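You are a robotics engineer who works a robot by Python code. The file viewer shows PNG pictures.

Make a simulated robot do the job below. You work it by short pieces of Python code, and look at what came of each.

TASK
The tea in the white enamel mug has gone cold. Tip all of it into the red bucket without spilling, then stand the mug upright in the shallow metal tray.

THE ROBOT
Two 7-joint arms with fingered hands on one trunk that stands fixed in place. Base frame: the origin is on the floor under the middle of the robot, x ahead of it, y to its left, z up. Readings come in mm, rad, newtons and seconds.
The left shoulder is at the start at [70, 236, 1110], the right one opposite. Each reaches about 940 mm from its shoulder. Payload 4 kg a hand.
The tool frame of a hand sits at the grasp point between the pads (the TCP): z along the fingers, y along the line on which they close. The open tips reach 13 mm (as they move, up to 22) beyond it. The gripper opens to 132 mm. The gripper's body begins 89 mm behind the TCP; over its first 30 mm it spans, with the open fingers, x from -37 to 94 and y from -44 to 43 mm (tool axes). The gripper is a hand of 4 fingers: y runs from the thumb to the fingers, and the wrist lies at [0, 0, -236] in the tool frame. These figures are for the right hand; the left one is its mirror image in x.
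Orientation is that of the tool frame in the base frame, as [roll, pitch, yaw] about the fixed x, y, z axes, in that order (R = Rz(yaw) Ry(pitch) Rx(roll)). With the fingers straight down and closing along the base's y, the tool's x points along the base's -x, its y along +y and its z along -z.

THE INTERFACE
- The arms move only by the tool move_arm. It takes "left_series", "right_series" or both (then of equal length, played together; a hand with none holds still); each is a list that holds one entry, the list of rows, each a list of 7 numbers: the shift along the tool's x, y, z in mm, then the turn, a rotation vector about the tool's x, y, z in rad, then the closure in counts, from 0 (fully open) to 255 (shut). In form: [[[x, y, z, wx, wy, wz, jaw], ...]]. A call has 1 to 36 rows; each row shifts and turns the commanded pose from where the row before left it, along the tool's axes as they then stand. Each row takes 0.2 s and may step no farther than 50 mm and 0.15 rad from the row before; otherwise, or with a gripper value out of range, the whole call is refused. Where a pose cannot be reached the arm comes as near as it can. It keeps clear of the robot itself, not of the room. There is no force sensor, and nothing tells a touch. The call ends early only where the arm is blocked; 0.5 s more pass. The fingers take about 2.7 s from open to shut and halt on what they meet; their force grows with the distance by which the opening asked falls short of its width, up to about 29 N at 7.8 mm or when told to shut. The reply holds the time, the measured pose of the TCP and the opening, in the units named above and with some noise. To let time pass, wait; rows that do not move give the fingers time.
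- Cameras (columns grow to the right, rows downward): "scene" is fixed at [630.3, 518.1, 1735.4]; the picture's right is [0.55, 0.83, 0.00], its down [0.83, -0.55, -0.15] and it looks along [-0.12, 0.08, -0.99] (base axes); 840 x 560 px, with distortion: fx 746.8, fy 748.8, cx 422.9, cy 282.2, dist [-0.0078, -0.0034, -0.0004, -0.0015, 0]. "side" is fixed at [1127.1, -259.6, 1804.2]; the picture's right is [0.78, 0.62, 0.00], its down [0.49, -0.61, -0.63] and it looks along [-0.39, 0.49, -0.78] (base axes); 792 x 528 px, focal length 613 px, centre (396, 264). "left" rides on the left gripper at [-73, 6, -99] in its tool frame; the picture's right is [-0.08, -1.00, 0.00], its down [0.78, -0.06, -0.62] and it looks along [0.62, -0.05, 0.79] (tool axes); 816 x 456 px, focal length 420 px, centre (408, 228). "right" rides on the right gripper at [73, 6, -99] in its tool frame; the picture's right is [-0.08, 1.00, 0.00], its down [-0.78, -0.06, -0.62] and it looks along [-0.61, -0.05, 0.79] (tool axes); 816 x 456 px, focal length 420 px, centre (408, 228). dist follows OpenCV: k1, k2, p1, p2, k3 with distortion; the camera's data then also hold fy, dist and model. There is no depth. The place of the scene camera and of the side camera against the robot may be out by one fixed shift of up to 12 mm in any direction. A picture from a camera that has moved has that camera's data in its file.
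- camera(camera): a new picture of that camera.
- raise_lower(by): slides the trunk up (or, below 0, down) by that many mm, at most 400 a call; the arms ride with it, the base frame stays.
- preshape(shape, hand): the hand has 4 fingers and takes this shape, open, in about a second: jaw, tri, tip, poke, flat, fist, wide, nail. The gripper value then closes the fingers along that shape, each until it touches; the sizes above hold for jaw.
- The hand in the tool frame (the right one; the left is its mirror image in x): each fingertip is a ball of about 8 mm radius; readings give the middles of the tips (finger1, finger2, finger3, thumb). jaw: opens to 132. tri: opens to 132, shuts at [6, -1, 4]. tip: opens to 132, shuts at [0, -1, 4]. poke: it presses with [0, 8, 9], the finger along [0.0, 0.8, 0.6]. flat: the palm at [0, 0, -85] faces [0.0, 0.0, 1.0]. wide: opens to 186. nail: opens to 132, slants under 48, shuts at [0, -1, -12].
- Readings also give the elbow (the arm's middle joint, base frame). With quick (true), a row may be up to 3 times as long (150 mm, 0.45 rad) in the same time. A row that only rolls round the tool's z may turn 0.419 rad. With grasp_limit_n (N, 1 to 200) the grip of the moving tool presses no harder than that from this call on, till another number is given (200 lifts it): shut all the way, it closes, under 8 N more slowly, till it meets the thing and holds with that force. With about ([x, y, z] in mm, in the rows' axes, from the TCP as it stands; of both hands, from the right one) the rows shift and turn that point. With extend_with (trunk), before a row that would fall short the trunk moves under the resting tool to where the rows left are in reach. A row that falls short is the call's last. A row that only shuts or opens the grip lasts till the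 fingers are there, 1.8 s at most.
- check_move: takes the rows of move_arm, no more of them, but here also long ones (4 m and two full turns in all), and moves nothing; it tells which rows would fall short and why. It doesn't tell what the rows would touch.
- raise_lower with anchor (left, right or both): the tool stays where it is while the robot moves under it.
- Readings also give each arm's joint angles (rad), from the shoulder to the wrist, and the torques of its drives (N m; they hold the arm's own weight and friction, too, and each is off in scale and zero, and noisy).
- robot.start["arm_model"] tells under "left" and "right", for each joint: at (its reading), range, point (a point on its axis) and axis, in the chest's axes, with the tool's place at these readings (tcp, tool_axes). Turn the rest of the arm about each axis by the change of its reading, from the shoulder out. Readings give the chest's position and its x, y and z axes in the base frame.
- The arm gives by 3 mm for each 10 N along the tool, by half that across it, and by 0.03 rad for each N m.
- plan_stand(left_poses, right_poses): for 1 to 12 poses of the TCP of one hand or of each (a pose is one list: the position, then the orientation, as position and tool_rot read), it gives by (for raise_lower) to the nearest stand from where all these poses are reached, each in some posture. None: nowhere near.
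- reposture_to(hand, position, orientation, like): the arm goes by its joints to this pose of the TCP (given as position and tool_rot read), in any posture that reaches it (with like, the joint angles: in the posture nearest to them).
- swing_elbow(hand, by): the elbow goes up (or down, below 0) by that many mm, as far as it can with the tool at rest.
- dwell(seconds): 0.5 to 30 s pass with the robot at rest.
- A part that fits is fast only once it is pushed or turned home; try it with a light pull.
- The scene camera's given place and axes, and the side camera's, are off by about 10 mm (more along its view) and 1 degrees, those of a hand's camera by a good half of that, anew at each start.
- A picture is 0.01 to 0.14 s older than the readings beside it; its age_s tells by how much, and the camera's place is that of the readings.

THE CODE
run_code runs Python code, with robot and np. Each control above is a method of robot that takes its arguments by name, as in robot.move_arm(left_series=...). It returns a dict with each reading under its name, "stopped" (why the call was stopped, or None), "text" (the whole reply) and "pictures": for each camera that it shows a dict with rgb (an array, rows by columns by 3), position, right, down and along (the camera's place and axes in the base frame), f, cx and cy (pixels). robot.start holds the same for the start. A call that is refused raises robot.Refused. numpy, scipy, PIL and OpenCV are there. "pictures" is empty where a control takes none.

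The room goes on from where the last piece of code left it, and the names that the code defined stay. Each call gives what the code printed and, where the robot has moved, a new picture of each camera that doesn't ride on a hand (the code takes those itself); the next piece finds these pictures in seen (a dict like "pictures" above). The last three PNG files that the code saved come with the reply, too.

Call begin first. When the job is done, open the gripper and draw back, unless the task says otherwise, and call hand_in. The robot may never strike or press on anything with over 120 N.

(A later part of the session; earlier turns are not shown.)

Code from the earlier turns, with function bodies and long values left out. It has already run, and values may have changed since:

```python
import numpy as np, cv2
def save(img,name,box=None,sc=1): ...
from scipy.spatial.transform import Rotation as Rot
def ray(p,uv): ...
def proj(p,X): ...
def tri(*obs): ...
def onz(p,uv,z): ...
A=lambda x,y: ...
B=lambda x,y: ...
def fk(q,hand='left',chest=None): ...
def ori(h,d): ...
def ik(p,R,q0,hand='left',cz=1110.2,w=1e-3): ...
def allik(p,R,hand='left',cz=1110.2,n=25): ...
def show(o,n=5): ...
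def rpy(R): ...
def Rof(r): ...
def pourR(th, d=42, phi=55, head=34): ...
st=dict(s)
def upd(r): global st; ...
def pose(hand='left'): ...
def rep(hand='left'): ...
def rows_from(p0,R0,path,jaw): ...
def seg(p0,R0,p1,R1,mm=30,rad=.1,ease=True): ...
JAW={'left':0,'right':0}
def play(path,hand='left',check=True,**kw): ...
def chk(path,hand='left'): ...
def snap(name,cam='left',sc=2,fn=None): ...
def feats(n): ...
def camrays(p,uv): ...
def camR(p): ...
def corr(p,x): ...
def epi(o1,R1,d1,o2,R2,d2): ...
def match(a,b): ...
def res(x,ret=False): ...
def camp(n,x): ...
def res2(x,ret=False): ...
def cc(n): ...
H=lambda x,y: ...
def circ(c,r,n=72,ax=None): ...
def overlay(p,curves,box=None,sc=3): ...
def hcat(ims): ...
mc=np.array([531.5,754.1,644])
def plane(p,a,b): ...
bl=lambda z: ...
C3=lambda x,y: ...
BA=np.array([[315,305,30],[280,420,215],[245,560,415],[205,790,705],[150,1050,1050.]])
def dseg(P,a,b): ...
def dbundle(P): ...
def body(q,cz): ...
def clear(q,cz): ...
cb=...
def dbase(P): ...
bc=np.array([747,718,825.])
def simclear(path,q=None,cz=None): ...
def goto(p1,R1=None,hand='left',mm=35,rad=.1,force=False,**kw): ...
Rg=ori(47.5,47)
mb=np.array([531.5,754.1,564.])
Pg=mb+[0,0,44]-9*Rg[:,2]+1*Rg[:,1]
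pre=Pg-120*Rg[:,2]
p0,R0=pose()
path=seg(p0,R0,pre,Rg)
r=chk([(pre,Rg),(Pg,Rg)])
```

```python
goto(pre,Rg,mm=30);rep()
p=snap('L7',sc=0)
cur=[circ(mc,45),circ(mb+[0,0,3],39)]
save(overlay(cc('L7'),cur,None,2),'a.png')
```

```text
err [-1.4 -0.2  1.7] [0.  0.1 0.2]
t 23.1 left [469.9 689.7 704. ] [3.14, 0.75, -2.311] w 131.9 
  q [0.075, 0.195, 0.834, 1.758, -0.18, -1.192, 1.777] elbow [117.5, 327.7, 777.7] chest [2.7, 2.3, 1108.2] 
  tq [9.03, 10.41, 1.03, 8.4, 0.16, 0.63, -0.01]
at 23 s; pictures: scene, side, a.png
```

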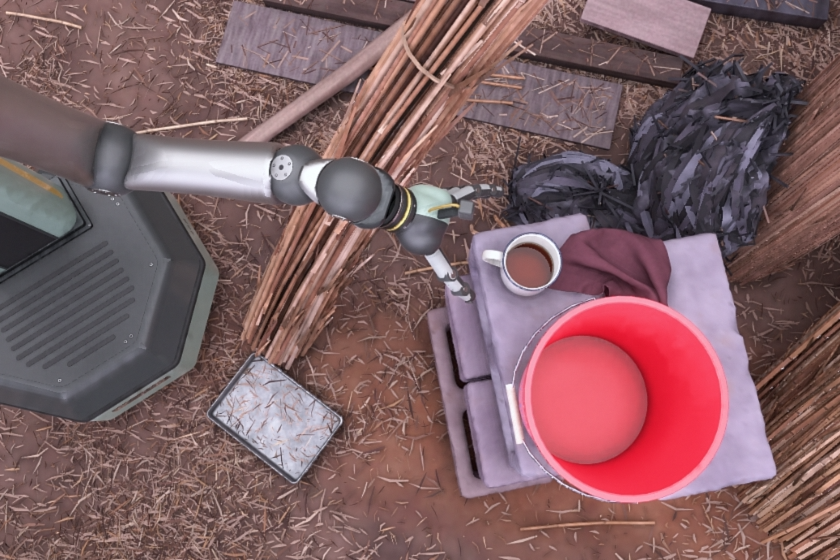

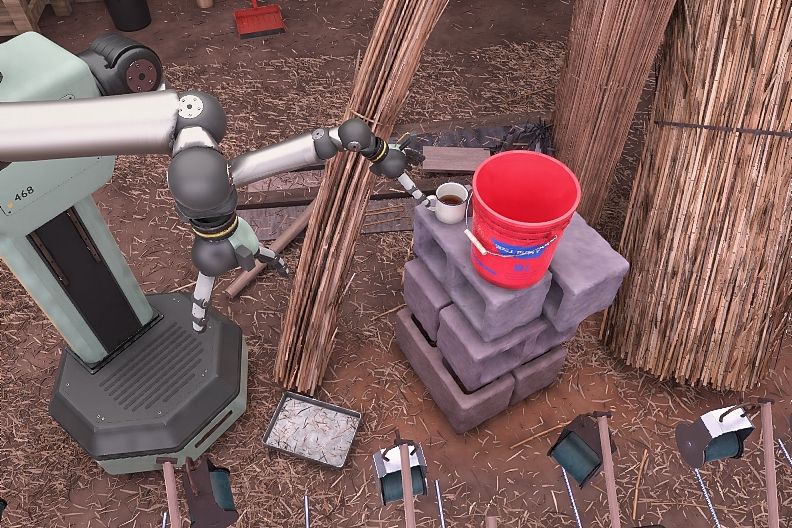

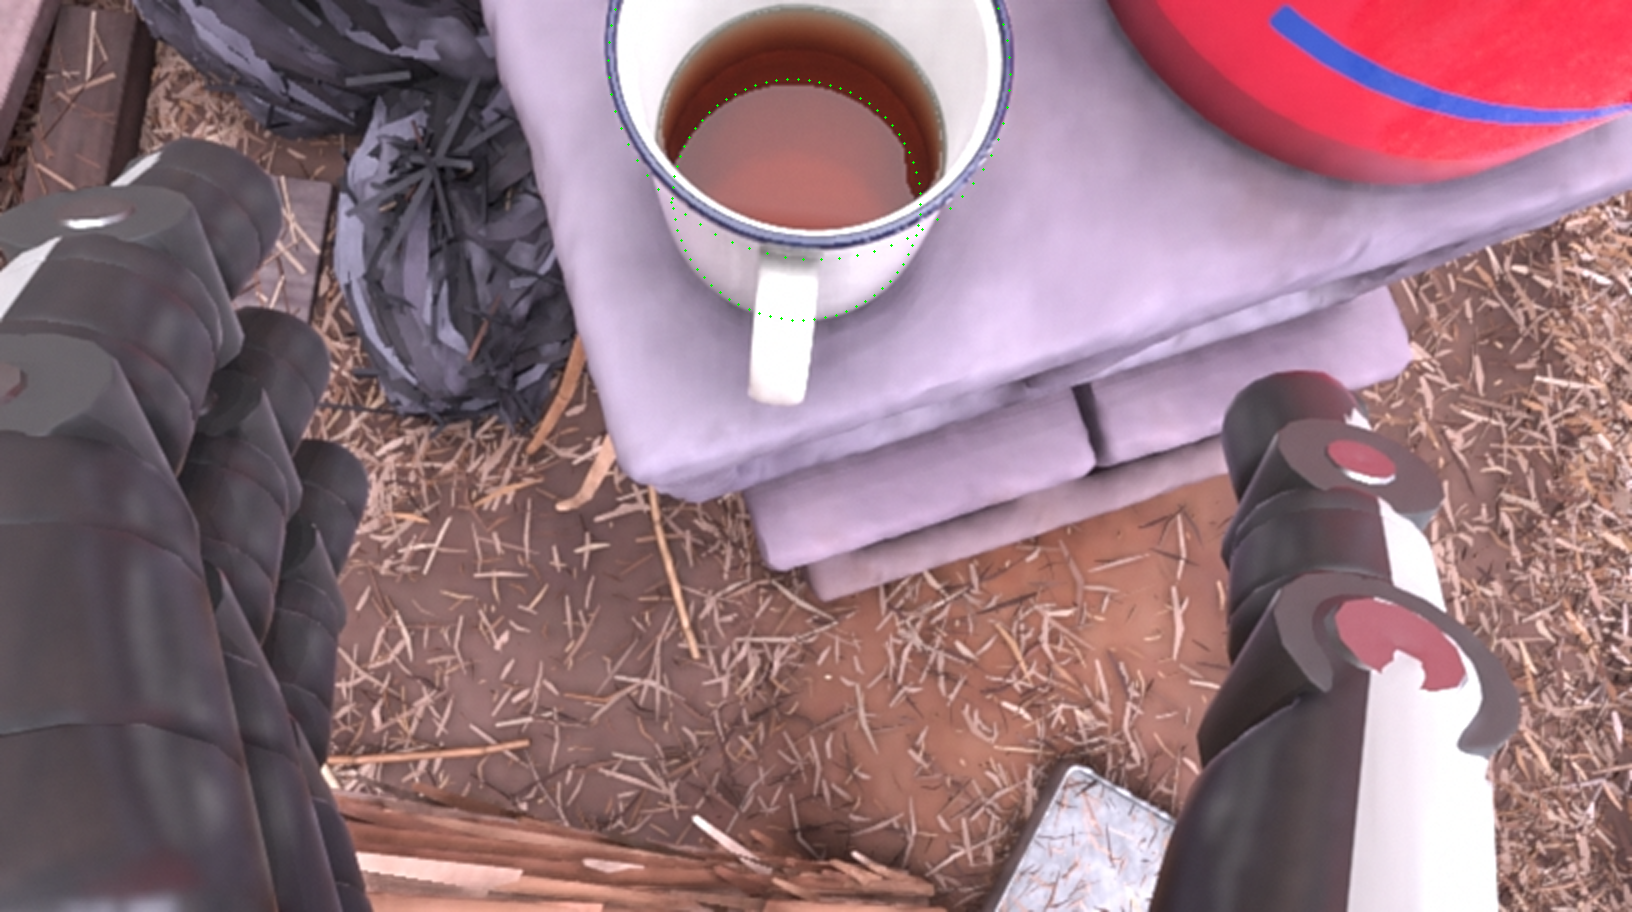

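```python
def grip(j,hand='left',n=1,**kw):
    JAW[hand]=j
    return upd(robot.move_arm(**{hand+'_series':[[[0,0,0,0,0,0,j]]*n]},**kw))
grip(95);print(st['left_width'],st['left_fingertips']);snap('L8',sc=0)
sc8=snap('S8','scene',0)
grip(0);print(st['left_width'])
goto(Pg-55*Rg[:,2],Rg,mm=20);rep();snap('L9',sc=0)
save(np.vstack([overlay(cc('L8'),cur,None,2),overlay(cc('L9'),cur,None,2)]),'a.png',None,.75)
save(sc8['rgb'],'b.png',(370,150,590,330),5)
```

```text
81.0 [[-23.2, 48.5, 5.1], [0.5, 48.2, 4.5], [22.5, 47.3, 4.4], [0.0, -48.9, 4.1]]
132.2
err [ 0.   0.  -0.8] [-0.   0.1  0.2]
t 28.1 left [501.3 722.6 654. ] [3.14, 0.749, -2.31] w 132.2 
  q [0.122, 0.288, 0.77, 1.487, -0.127, -1.018, 1.78] elbow [132.5, 353.9, 787.6] chest [4.3, 1.5, 1109.8] 
  tq [9.52, 12.1, 1.58, 8.41, 0.3, 0.78, -0.01]
at 28 s; pictures: scene, side, a.png, b.png
```

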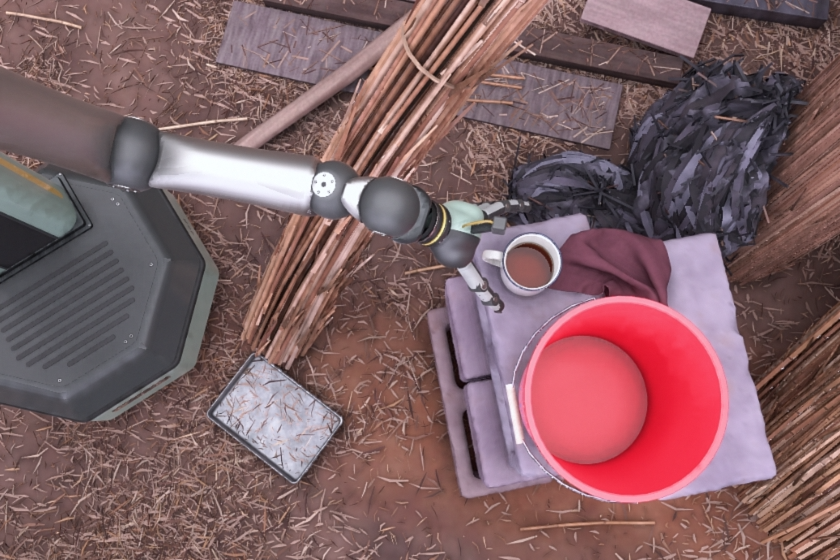

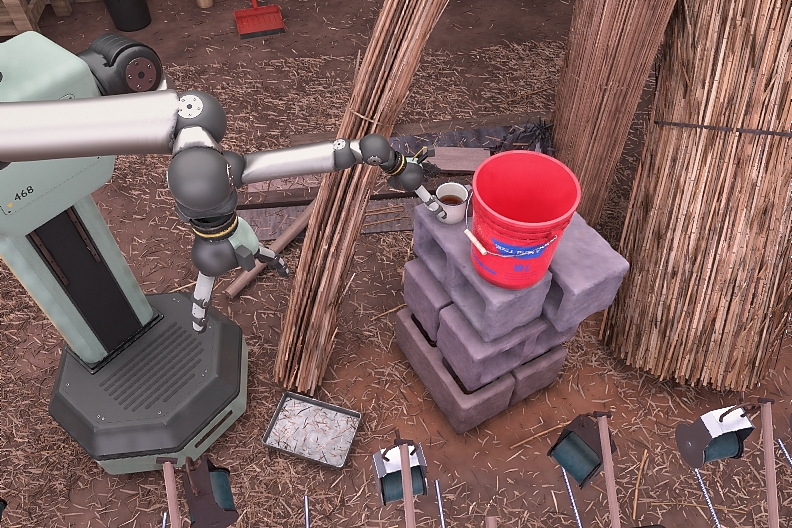

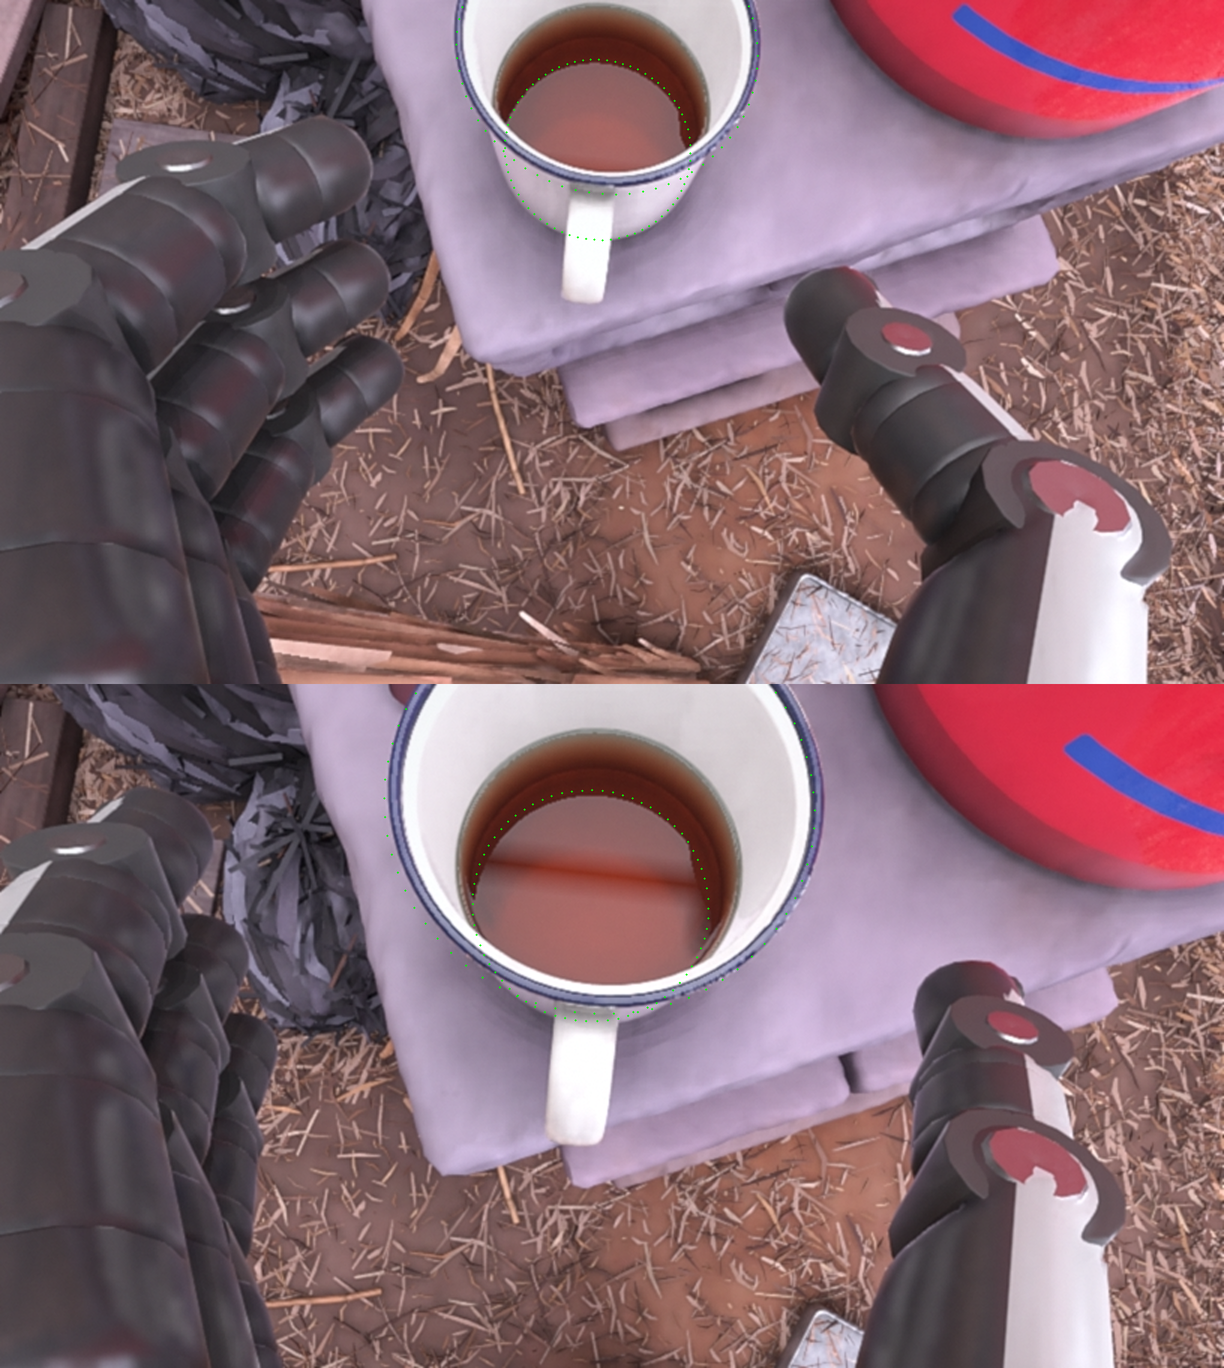

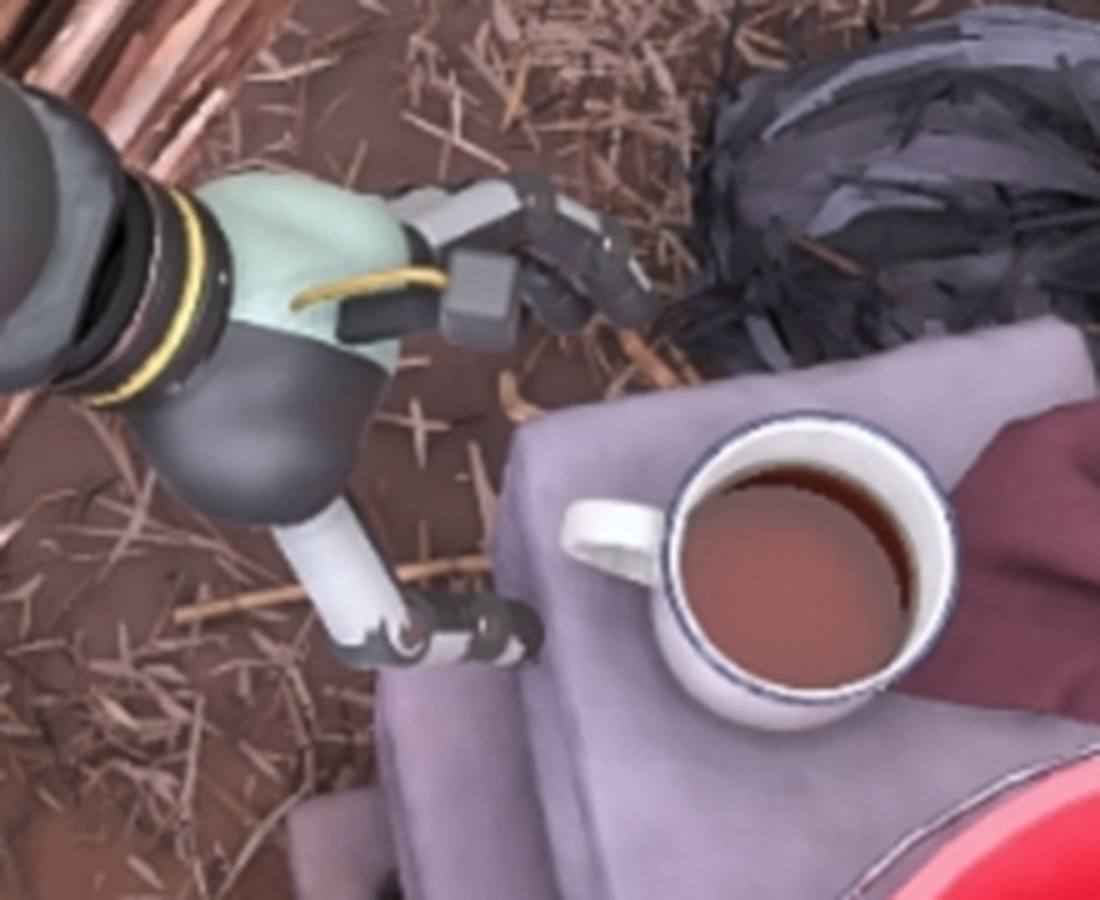

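```python
fh=np.array([np.cos(np.radians(47.5)),np.sin(np.radians(47.5)),0])
mb=np.array([531.5,754.1,564.])+1.5*fh-0.9*Rg[:,1];mc=mb+[0,0,80]
Pg=mb+[0,0,44]-1*Rg[:,2]+.3*Rg[:,1]
goto(Pg,Rg,mm=12);rep()
grip(55);print(st['left_width'],st['left_fingertips'])
snap('L10',sc=0);cur=[circ(mc,44),circ(mb+[0,0,3],39)]
save(overlay(cc('L10'),cur,None,2),'a.png')
save(hcat([overlay(cc(snap('S10','scene',0)),[],(450,190,600,330),5),overlay(cc(snap('D10','side',0)),[],(400,150,500,250),7)]),'b.png')
```

```text
err [0.9 0.9 1.1] [-0.   0.1 -0.3]
t 30.1 left [533.4 755.2 609.8] [3.14, 0.749, -2.319] w 132.2 
  q [0.234, 0.377, 0.721, 1.169, -0.094, -0.838, 1.744] elbow [166.1, 384.5, 809.3] chest [4.5, 1.7, 1109.8] 
  tq [11.4, 13.09, 1.79, 8.51, 0.29, 0.76, -0.09]
100.9 [[-23.3, 57.6, 5.3], [-0.4, 58.4, 5.1], [22.9, 58.4, 4.5], [-0.2, -58.3, 4.4]]
at 32 s; pictures: scene, side, a.png, b.png
```

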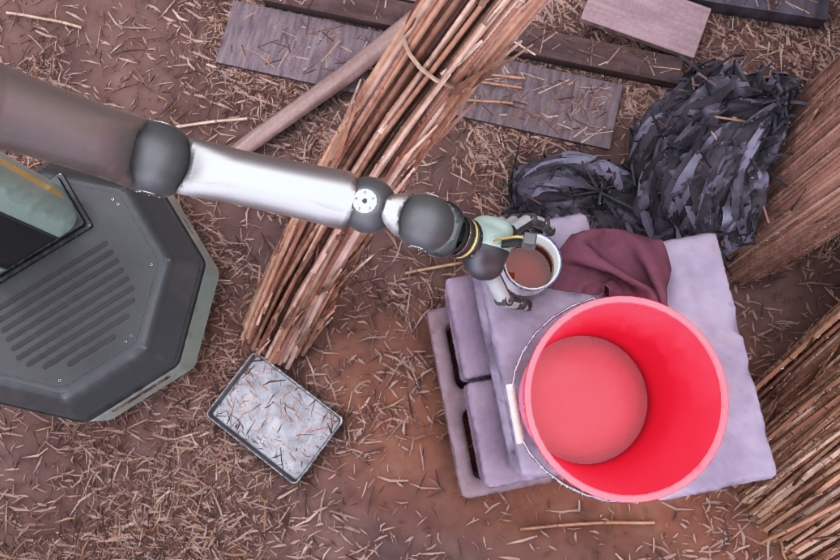

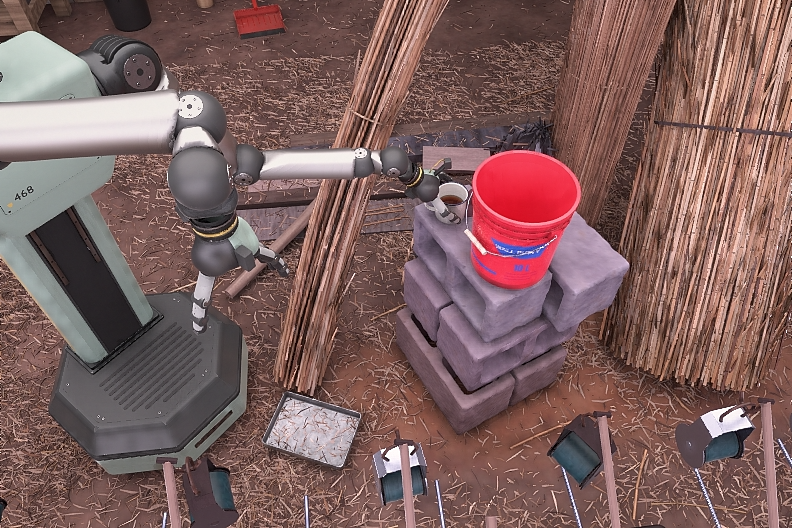

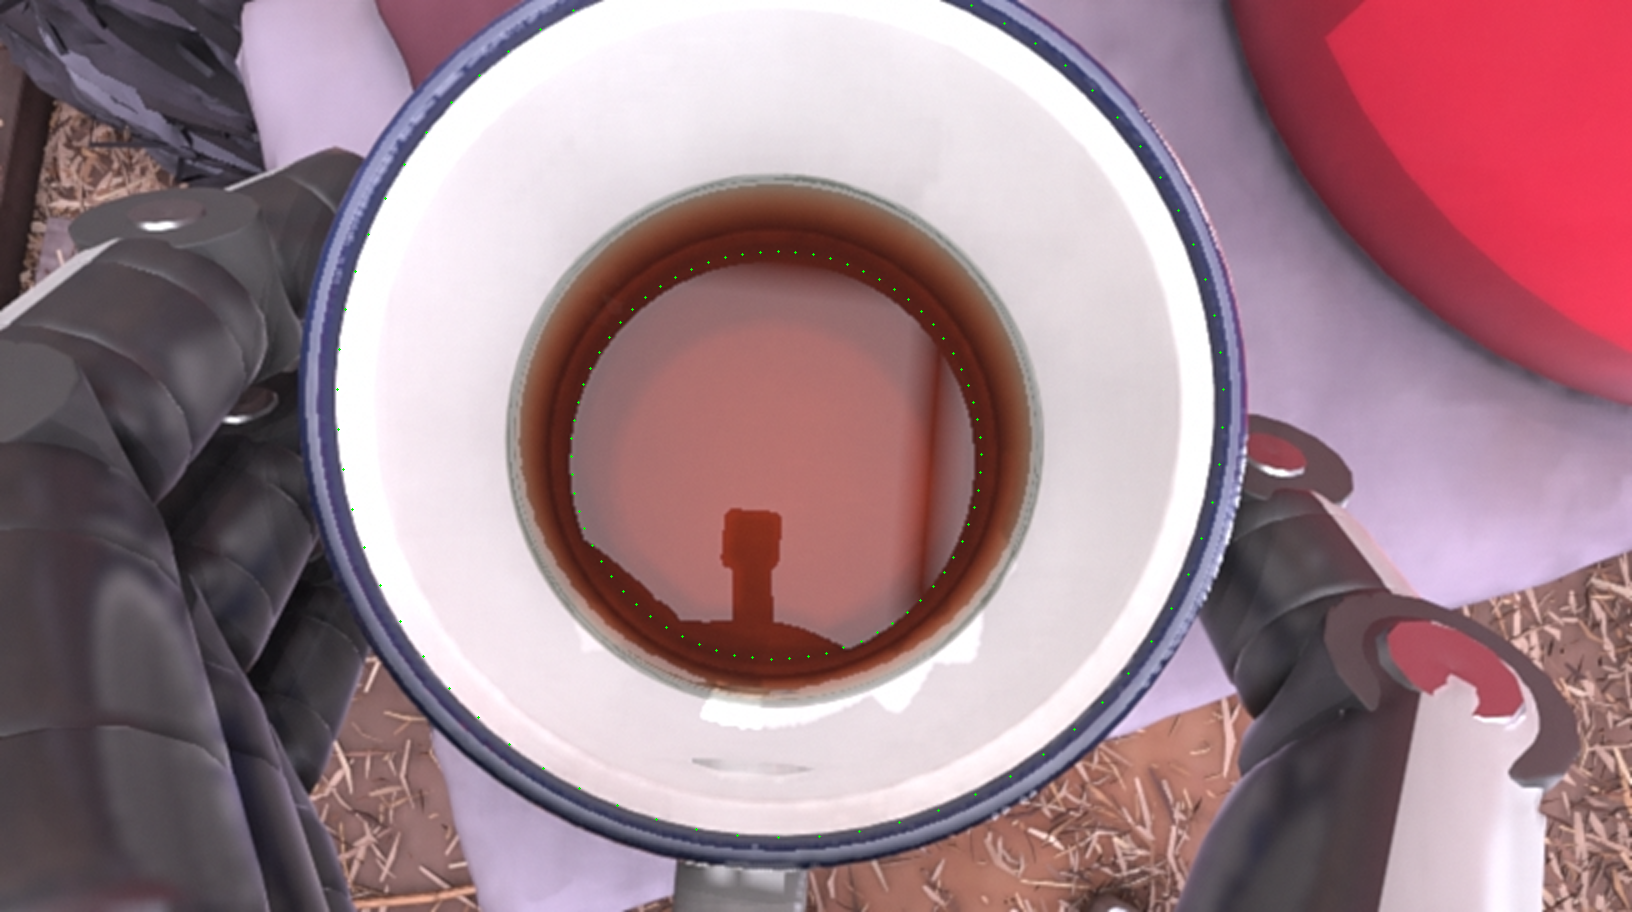

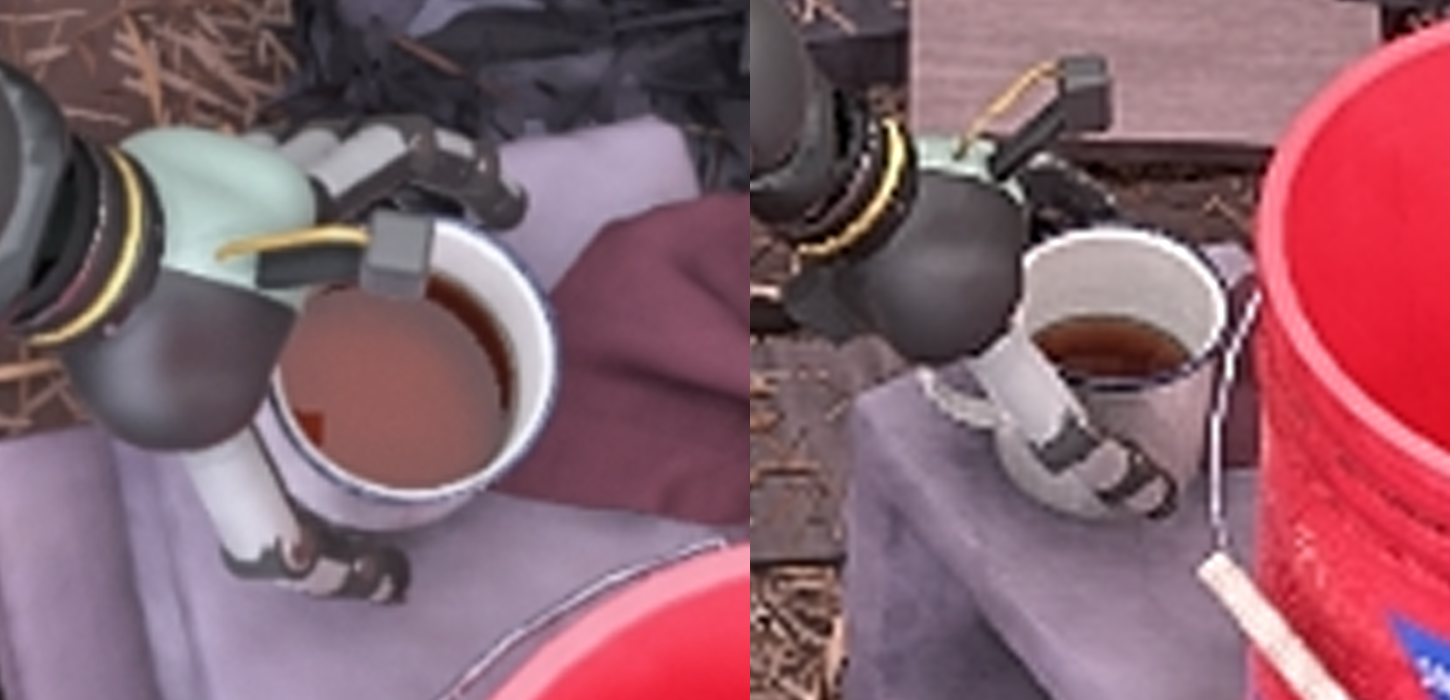

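```python
grip(255,n=2,grasp_limit_n=5);print(st['left_width'],st['left_fingertips'])
grip(255,n=3,grasp_limit_n=18);print(st['left_width'],st['left_fingertips']);rep()
snap('L11',sc=0)
save(overlay(cc('L11'),cur,None,2),'a.png')
save(hcat([overlay(cc(snap('S11','scene',0)),[],(450,190,600,330),5),overlay(cc(snap('D11','side',0)),[],(400,150,500,250),7)]),'b.png')
```

```text
74.7 [[-23.1, 39.8, 5.6], [0.4, 46.3, 5.5], [23.1, 46.3, 5.0], [-0.8, -47.0, 3.5]]
72.0 [[-22.9, 39.0, 5.2], [0.0, 44.8, 5.1], [22.9, 44.6, 4.5], [-0.1, -47.4, 3.0]]
t 34.7 left [533.6 753.3 607.1] [3.138, 0.748, -2.319] w 72.0 
  q [0.234, 0.377, 0.721, 1.168, -0.094, -0.84, 1.744] elbow [164.9, 382.2, 810.6] chest [4.6, 1.7, 1109.8] 
  tq [12.5, 14.81, 1.81, 8.51, 0.37, 0.6, -0.02]
at 35 s; pictures: scene, side, a.png, b.png
```

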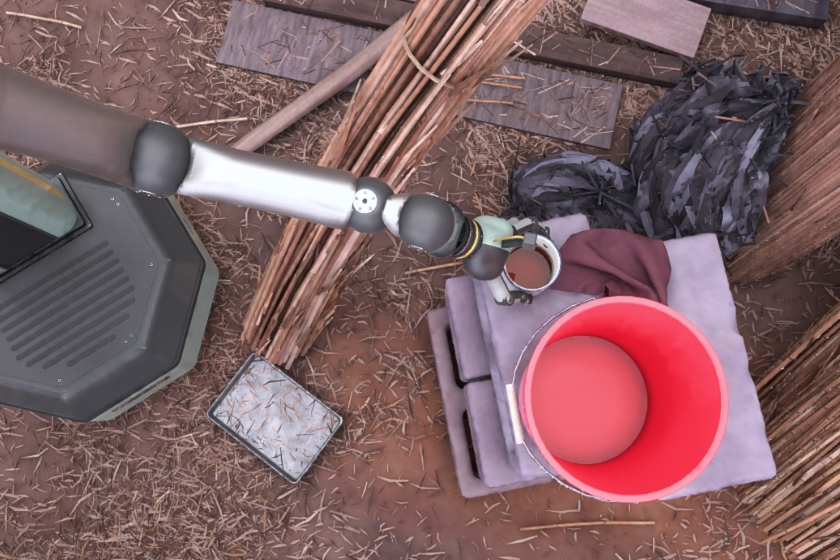

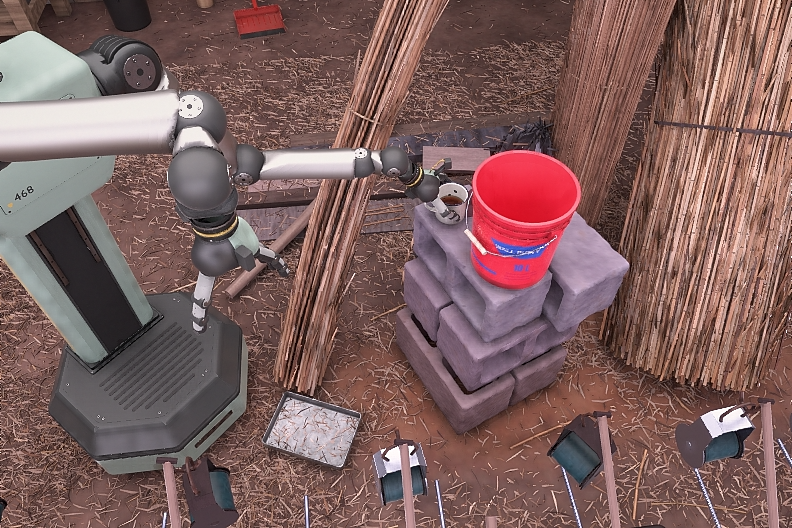

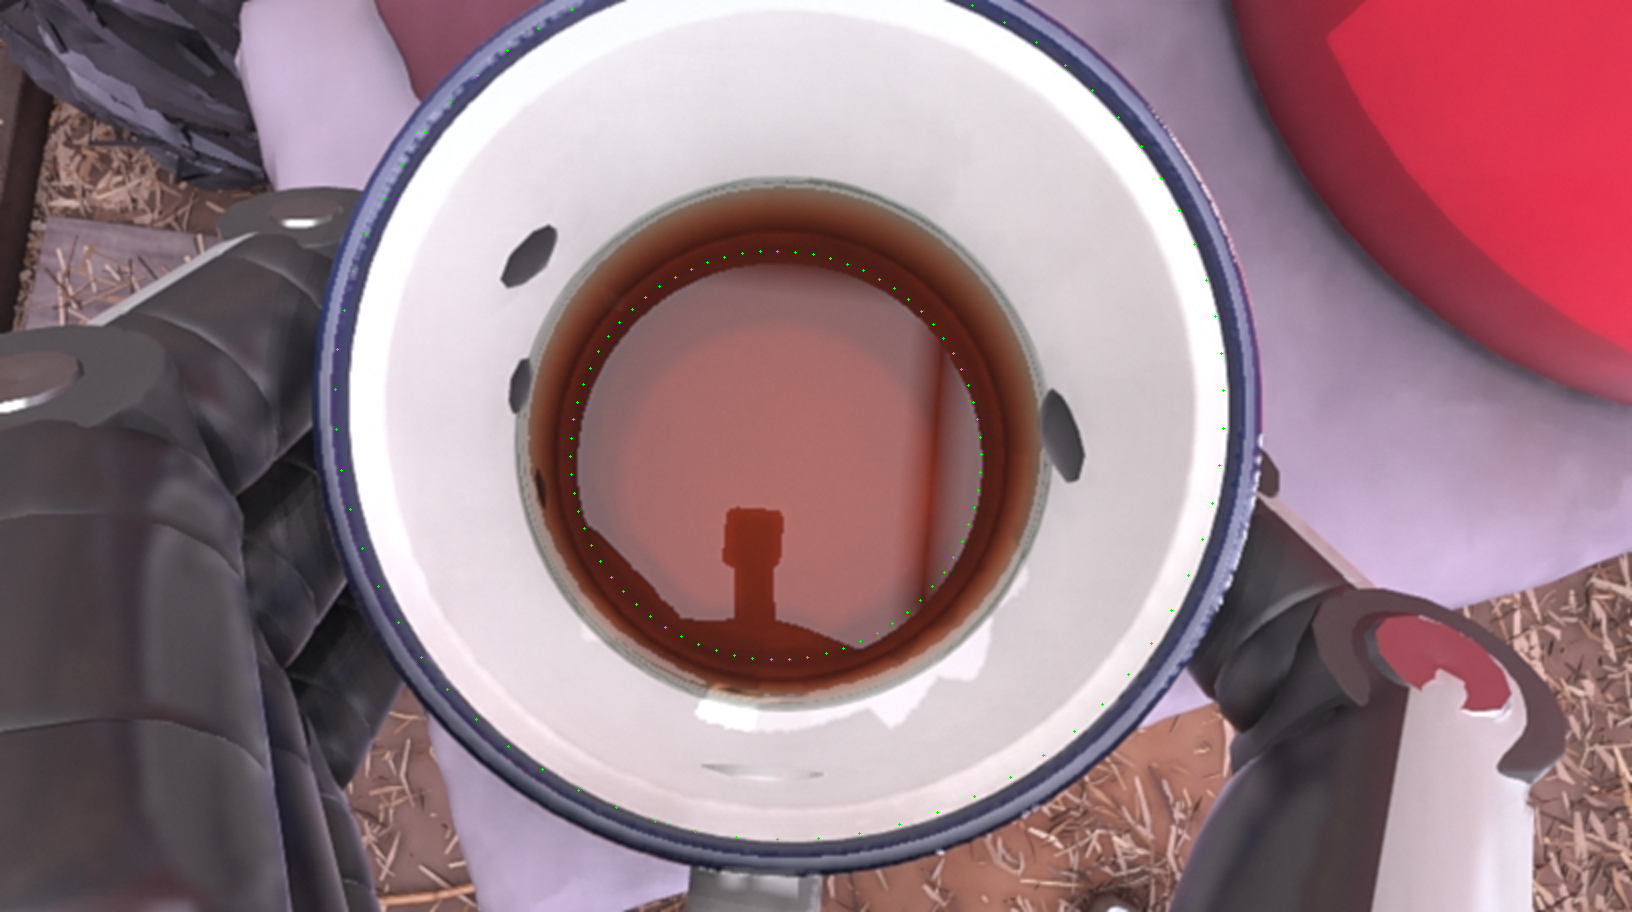

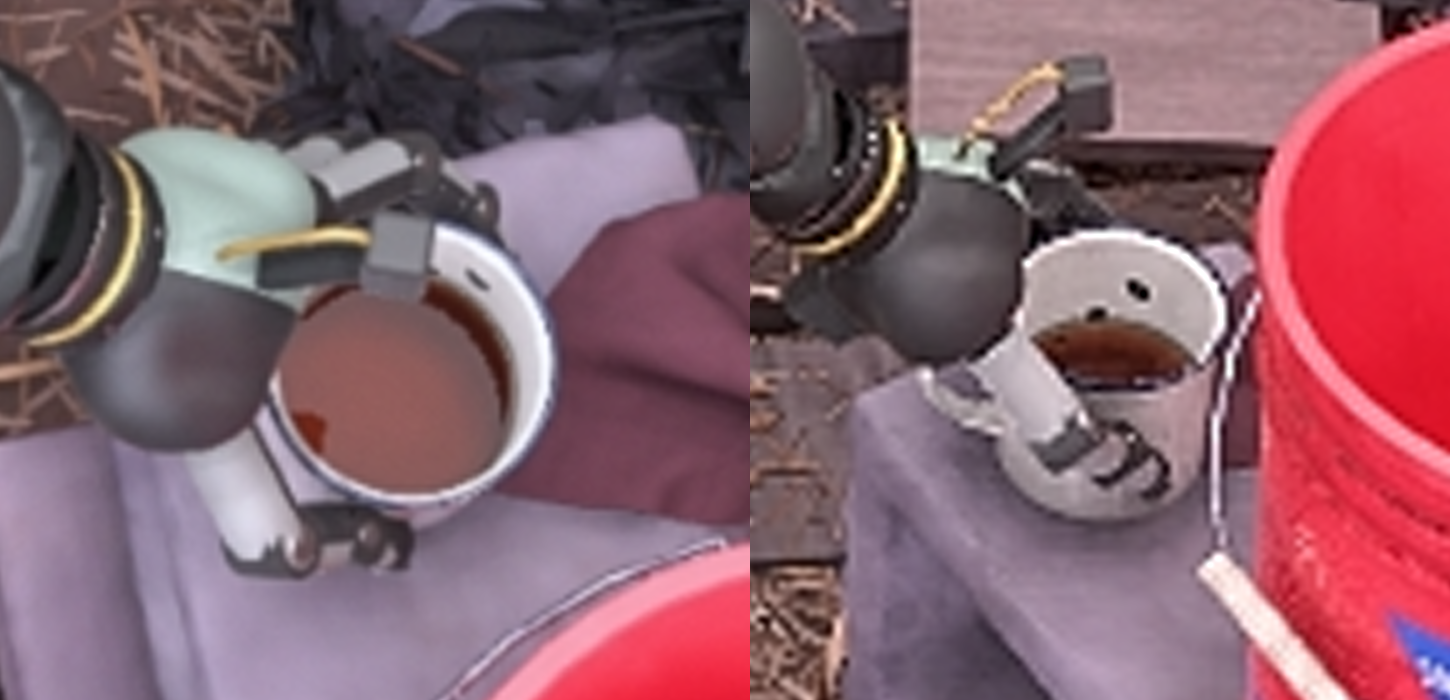

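```python
pG,RG=pose();pG=(pG+np.array([533.4,755.2,609.8]))/2
mb_t=RG.T@(mb+[1,-1,0]-pG);mu_t=RG.T@np.array([0,0,1.]);print(mb_t,mu_t.round(3).tolist())
goto(pG+[0,0,25],Rg,mm=6);rep();print(st['left_fingertips'])
snap('L12',sc=0)
def mugcur():
    p,R=pose();u=R@mu_t;b=p+R@mb_t;e1=R[:,1]-u*(u@R[:,1]);e1/=np.linalg.norm(e1);Ax=np.c_[e1,np.cross(u,e1),u]
    return [circ(b+80*u,44,72,Ax),circ(b+3*u,39,72,Ax)]
save(overlay(cc('L12'),mugcur(),None,2),'a.png')
save(hcat([overlay(cc(snap('S12','scene',0)),[],(450,190,600,330),5),overlay(cc(snap('D12','side',0)),mugcur(),(400,150,500,250),7)]),'b.png')
```

```text
[30.2 -1.1 32.6] [-0.68, 0.003, -0.733]
err [-0.6  1.   1.5] [ 0.3 -0.1  0.3]
t 36.7 left [532.9 755.2 635. ] [3.138, 0.755, -2.31] w 71.6 
  q [0.222, 0.38, 0.721, 1.248, -0.103, -0.904, 1.768] elbow [162.1, 384.8, 807.7] chest [2.9, 2.8, 1108.1] 
  tq [13.7, 15.5, 1.91, 9.96, 0.33, 1.16, -0.04]
[[-22.9, 39.0, 5.2], [0.0, 44.8, 5.1], [22.9, 44.6, 4.5], [-0.1, -47.4, 3.0]]
at 37 s; pictures: scene, side, a.png, b.png
```

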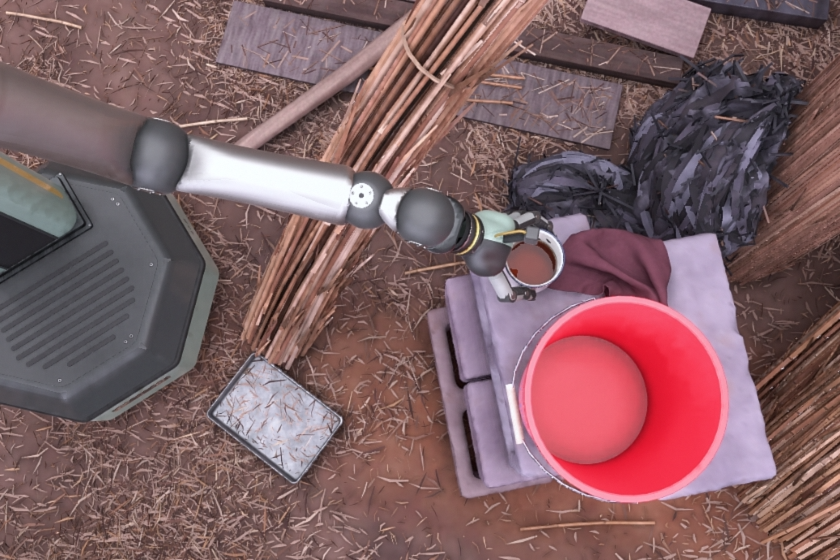

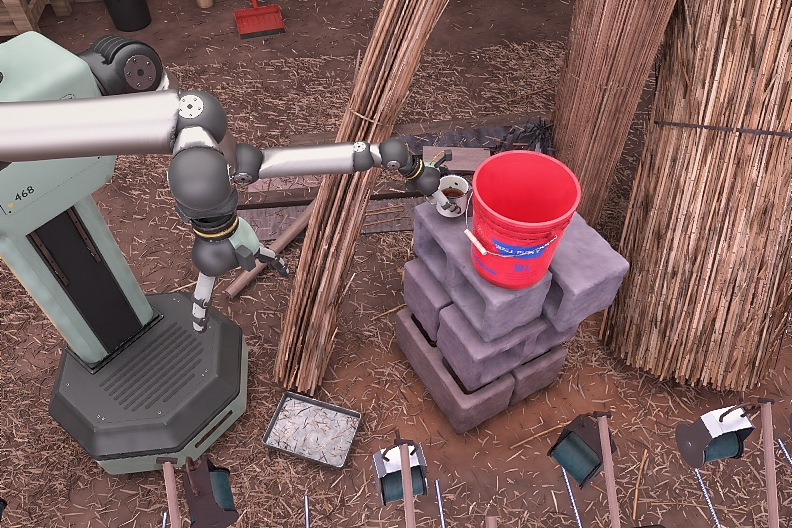

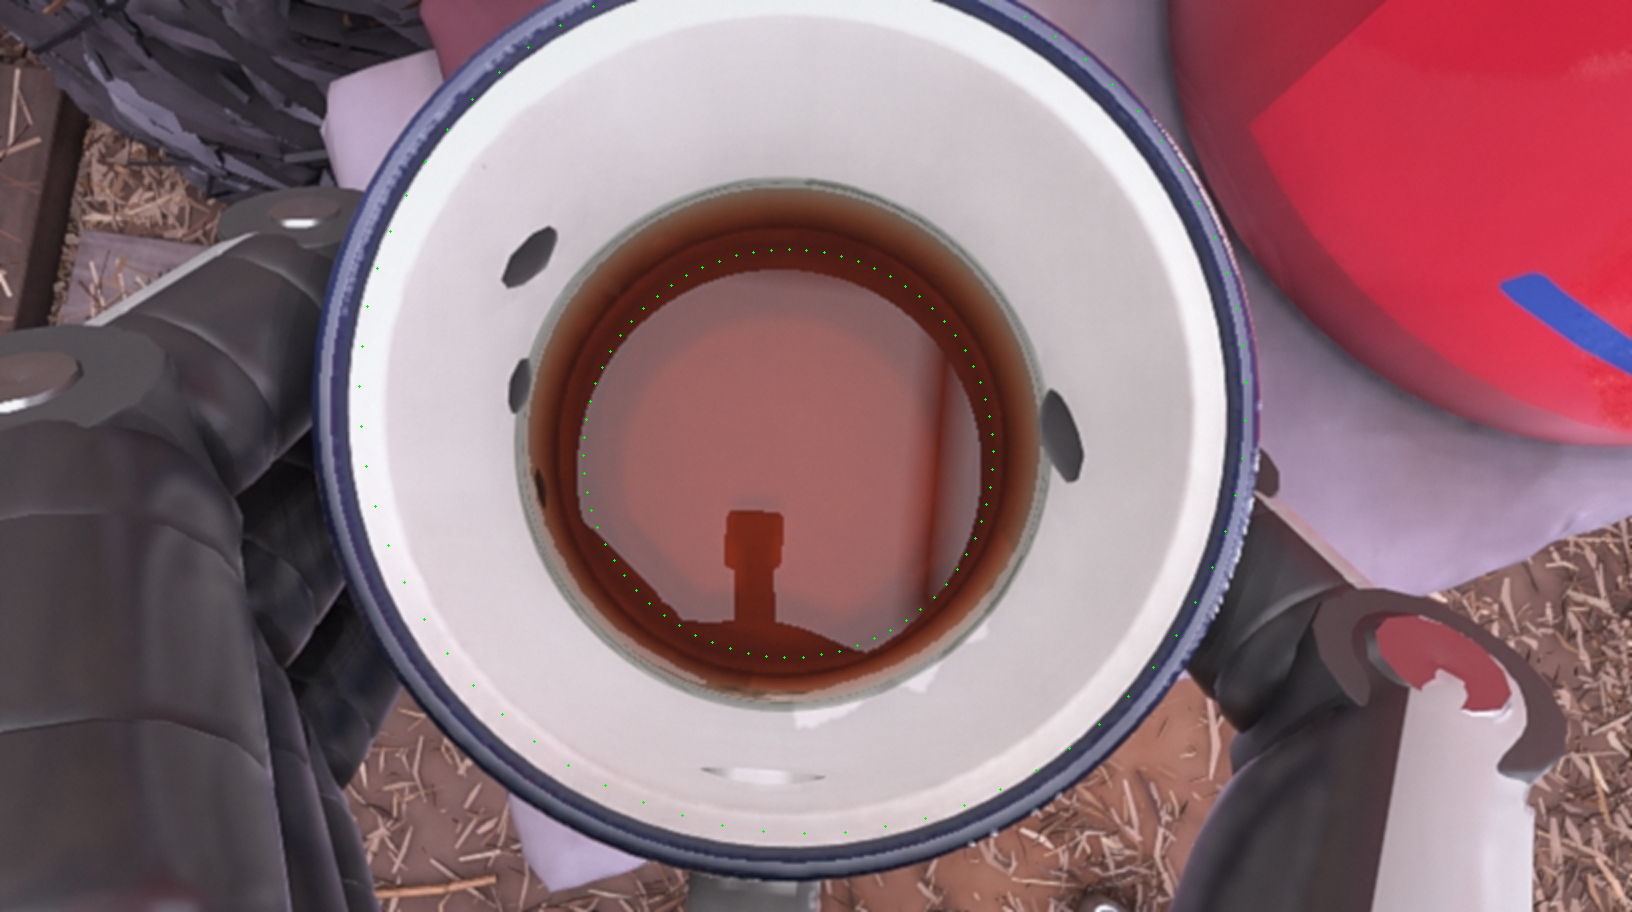

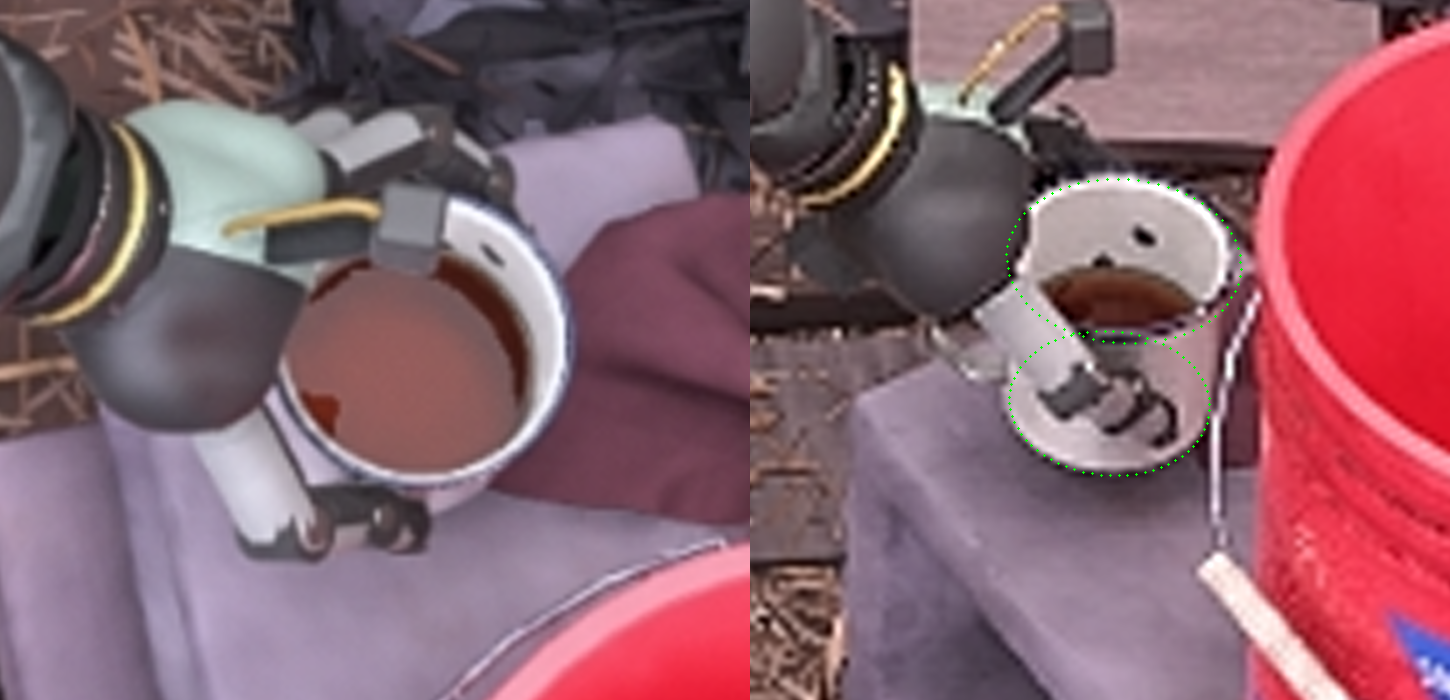

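```python
mb_t=np.array([30.2,-0.3,32.6]);mu_t=mu_t/np.linalg.norm(mu_t)
R00=ori(0,47);ph=np.radians(55);l0=np.array([np.cos(ph),-np.sin(ph),0]);l_t=R00.T@l0
lip_t=mb_t+81*mu_t+44*l_t
def handpts():
    P=[];r=[]
    e1=np.array([0,1,0.]);e2=np.cross(mu_t,e1)
    for a in np.linspace(0,2*np.pi,24,endpoint=False):
        for hh in (0,40,80):P.append(mb_t+hh*mu_t+43*(np.cos(a)*e1+np.sin(a)*e2));r.append(2)
    ff=R00.T@np.array([1.,0,0])
    for hh in(25,45,70):P.append(mb_t+hh*mu_t-68*ff);r.append(10)
    for x in(-23,0,23):
        for y,z in[(45,5),(58,-15),(64,-45),(35,-85)]:P.append([x,y,z]);r.append(13)
    for y,z in[(-47,3),(-58,-15),(-66,-42),(-35,-85)]:P.append([0,y,z]);r.append(13)
    for v,rad in[([0,0,-115],52),([0,0,-170],45),([0,0,-236],58),([-73,6,-99],22)]:P.append(v);r.append(rad)
    return np.array(P,float),np.array(r)
HP,HR=handpts()
def dbucket(P):
    rr=np.linalg.norm(P[:,:2]-bc[:2],axis=1);dz=np.maximum(P[:,2]-bc[2],0)
    return np.hypot(np.maximum(abs(rr-119)-7,0),dz)
def pourpose(th):
    R,_=pourR(th,47,55,35)
    z=np.interp(th,[0,30,60,90,135],[940,915,885,870,865])
    # pour direction (horizontal)
    R0,_=pourR(0,47,55,35)
    ax=np.cross(R@mu_t,R@l_t);pd=np.cross(ax,[0,0,1]);pd/=np.linalg.norm(pd)
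    L=np.r_[bc[:2]-10*pd[:2]-[12,8],z]
    return L-R@lip_t,R,L,pd
q=np.array([0.7,.55,.5,1.2,-.35,-1.3,1.84])
for th in range(0,136,15):
    p,R,L,pd=pourpose(th);P=HP@R.T+p
    q,e,er,pts=ik(p,R,q,cz=1110)
    fall=np.array([L+[0,0,-t] for t in range(5,150,5)])
    k=slice(75,None)
    ds=(np.linalg.norm(P[k][:,None]-fall[None],axis=2).min(1)-HR[k]).min()
    print(th,p,'L',L,'pd',pd.round(2).tolist(),'rim clr',(dbucket(P)-HR).min().round(0),'stream clr',ds.round(0),[round(float(x),2) for x in q],round(e,1))
p0,R0=pose()
up=np.array([525,748,915.]);ps,Rs,_,_=pourpose(0)
pathA=seg(p0,R0,up,Rg,mm=22)+seg(up,Rg,ps,Rs,mm=18)
print('carry clr',min((dbucket(HP@R.T+p)-HR).min() for p,R in pathA));simclear(pathA)
r=chk([(up,Rg),(ps,Rs)]+[pourpose(t)[:2] for t in range(10,131,10)])
```

```text
0 [684.3 728.6 903.4] L [725.6 713.4 940. ] pd [0.94, -0.34, 0.0] rim clr 32.0 stream clr 13.0 [0.8, 0.58, 0.48, 1.12, -0.35, -1.31, 1.83] 0.0
15 [685.1 746.8 903.6] L [726.9 715.9 927.5] pd [0.81, -0.59, 0.0] rim clr 37.0 stream clr 16.0 [0.97, 0.69, 0.37, 0.85, -0.51, -1.31, 1.59] 0.0
30 [699.6 766.2 905.4] L [729.7 718.5 915. ] pd [0.53, -0.85, 0.0] rim clr 37.0 stream clr 21.0 [1.23, 0.78, 0.1, 0.47, -0.53, -1.15, 1.19] 0.0
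45 [721.5 775.6 905.3] L [733.  719.8 900. ] pd [0.2, -0.98, 0.0] rim clr 37.0 stream clr 27.0 [1.4, 0.76, -0.08, 0.2, -0.41, -0.95, 0.65] 0.0
60 [738.5 773.6 904.9] L [735.5 720.  885. ] pd [-0.05, -1.0, 0.0] rim clr 37.0 stream clr 31.0 [1.28, 0.83, -0.32, 0.39, -0.62, -0.74, 0.73] 0.0
75 [747.2 765.4 910.6] L [737.1 719.8 877.5] pd [-0.21, -0.98, 0.0] rim clr 44.0 stream clr 33.0 [1.04, 0.94, -0.44, 0.76, -0.58, -0.62, 0.8] 0.0
90 [749.2 754.3 914. ] L [738.  719.5 870. ] pd [-0.3, -0.95, 0.0] rim clr 53.0 stream clr 34.0 [0.84, 1.04, -0.54, 1.01, -0.32, -0.54, 0.76] 0.0
105 [746.9 741.8 920.3] L [738.5 719.4 868.3] pd [-0.35, -0.94, 0.0] rim clr 53.0 stream clr 35.0 [0.72, 1.09, -0.67, 1.13, 0.04, -0.5, 0.62] 0.0
120 [742.1 728.3 923.1] L [738.6 719.3 866.7] pd [-0.36, -0.93, 0.0] rim clr 27.0 stream clr 36.0 [0.67, 1.06, -0.81, 1.11, 0.42, -0.43, 0.43] 0.0
135 [736.7 714.4 922. ] L [738.4 719.4 865. ] pd [-0.34, -0.94, 0.0] rim clr -1.0 stream clr 37.0 [0.69, 0.95, -0.94, 0.95, 0.75, -0.29, 0.25] 0.0
carry clr 32.277508029539625
sim min clear bundle/base [128.2 498.6] max err 0.0 q [0.81, 0.55, 0.49, 1.13, -0.25, -1.32, 1.71] elbow [296.8 431.7 930.6]
every row is in reach
left fingertips at the last pose, as now bent (base frame): [[767.0, 684.0, 932.0], [758.0, 690.0, 954.0], [747.0, 701.0, 971.0], [724.0, 753.0, 895.0]]
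at 37 s; pictures: scene, side
```

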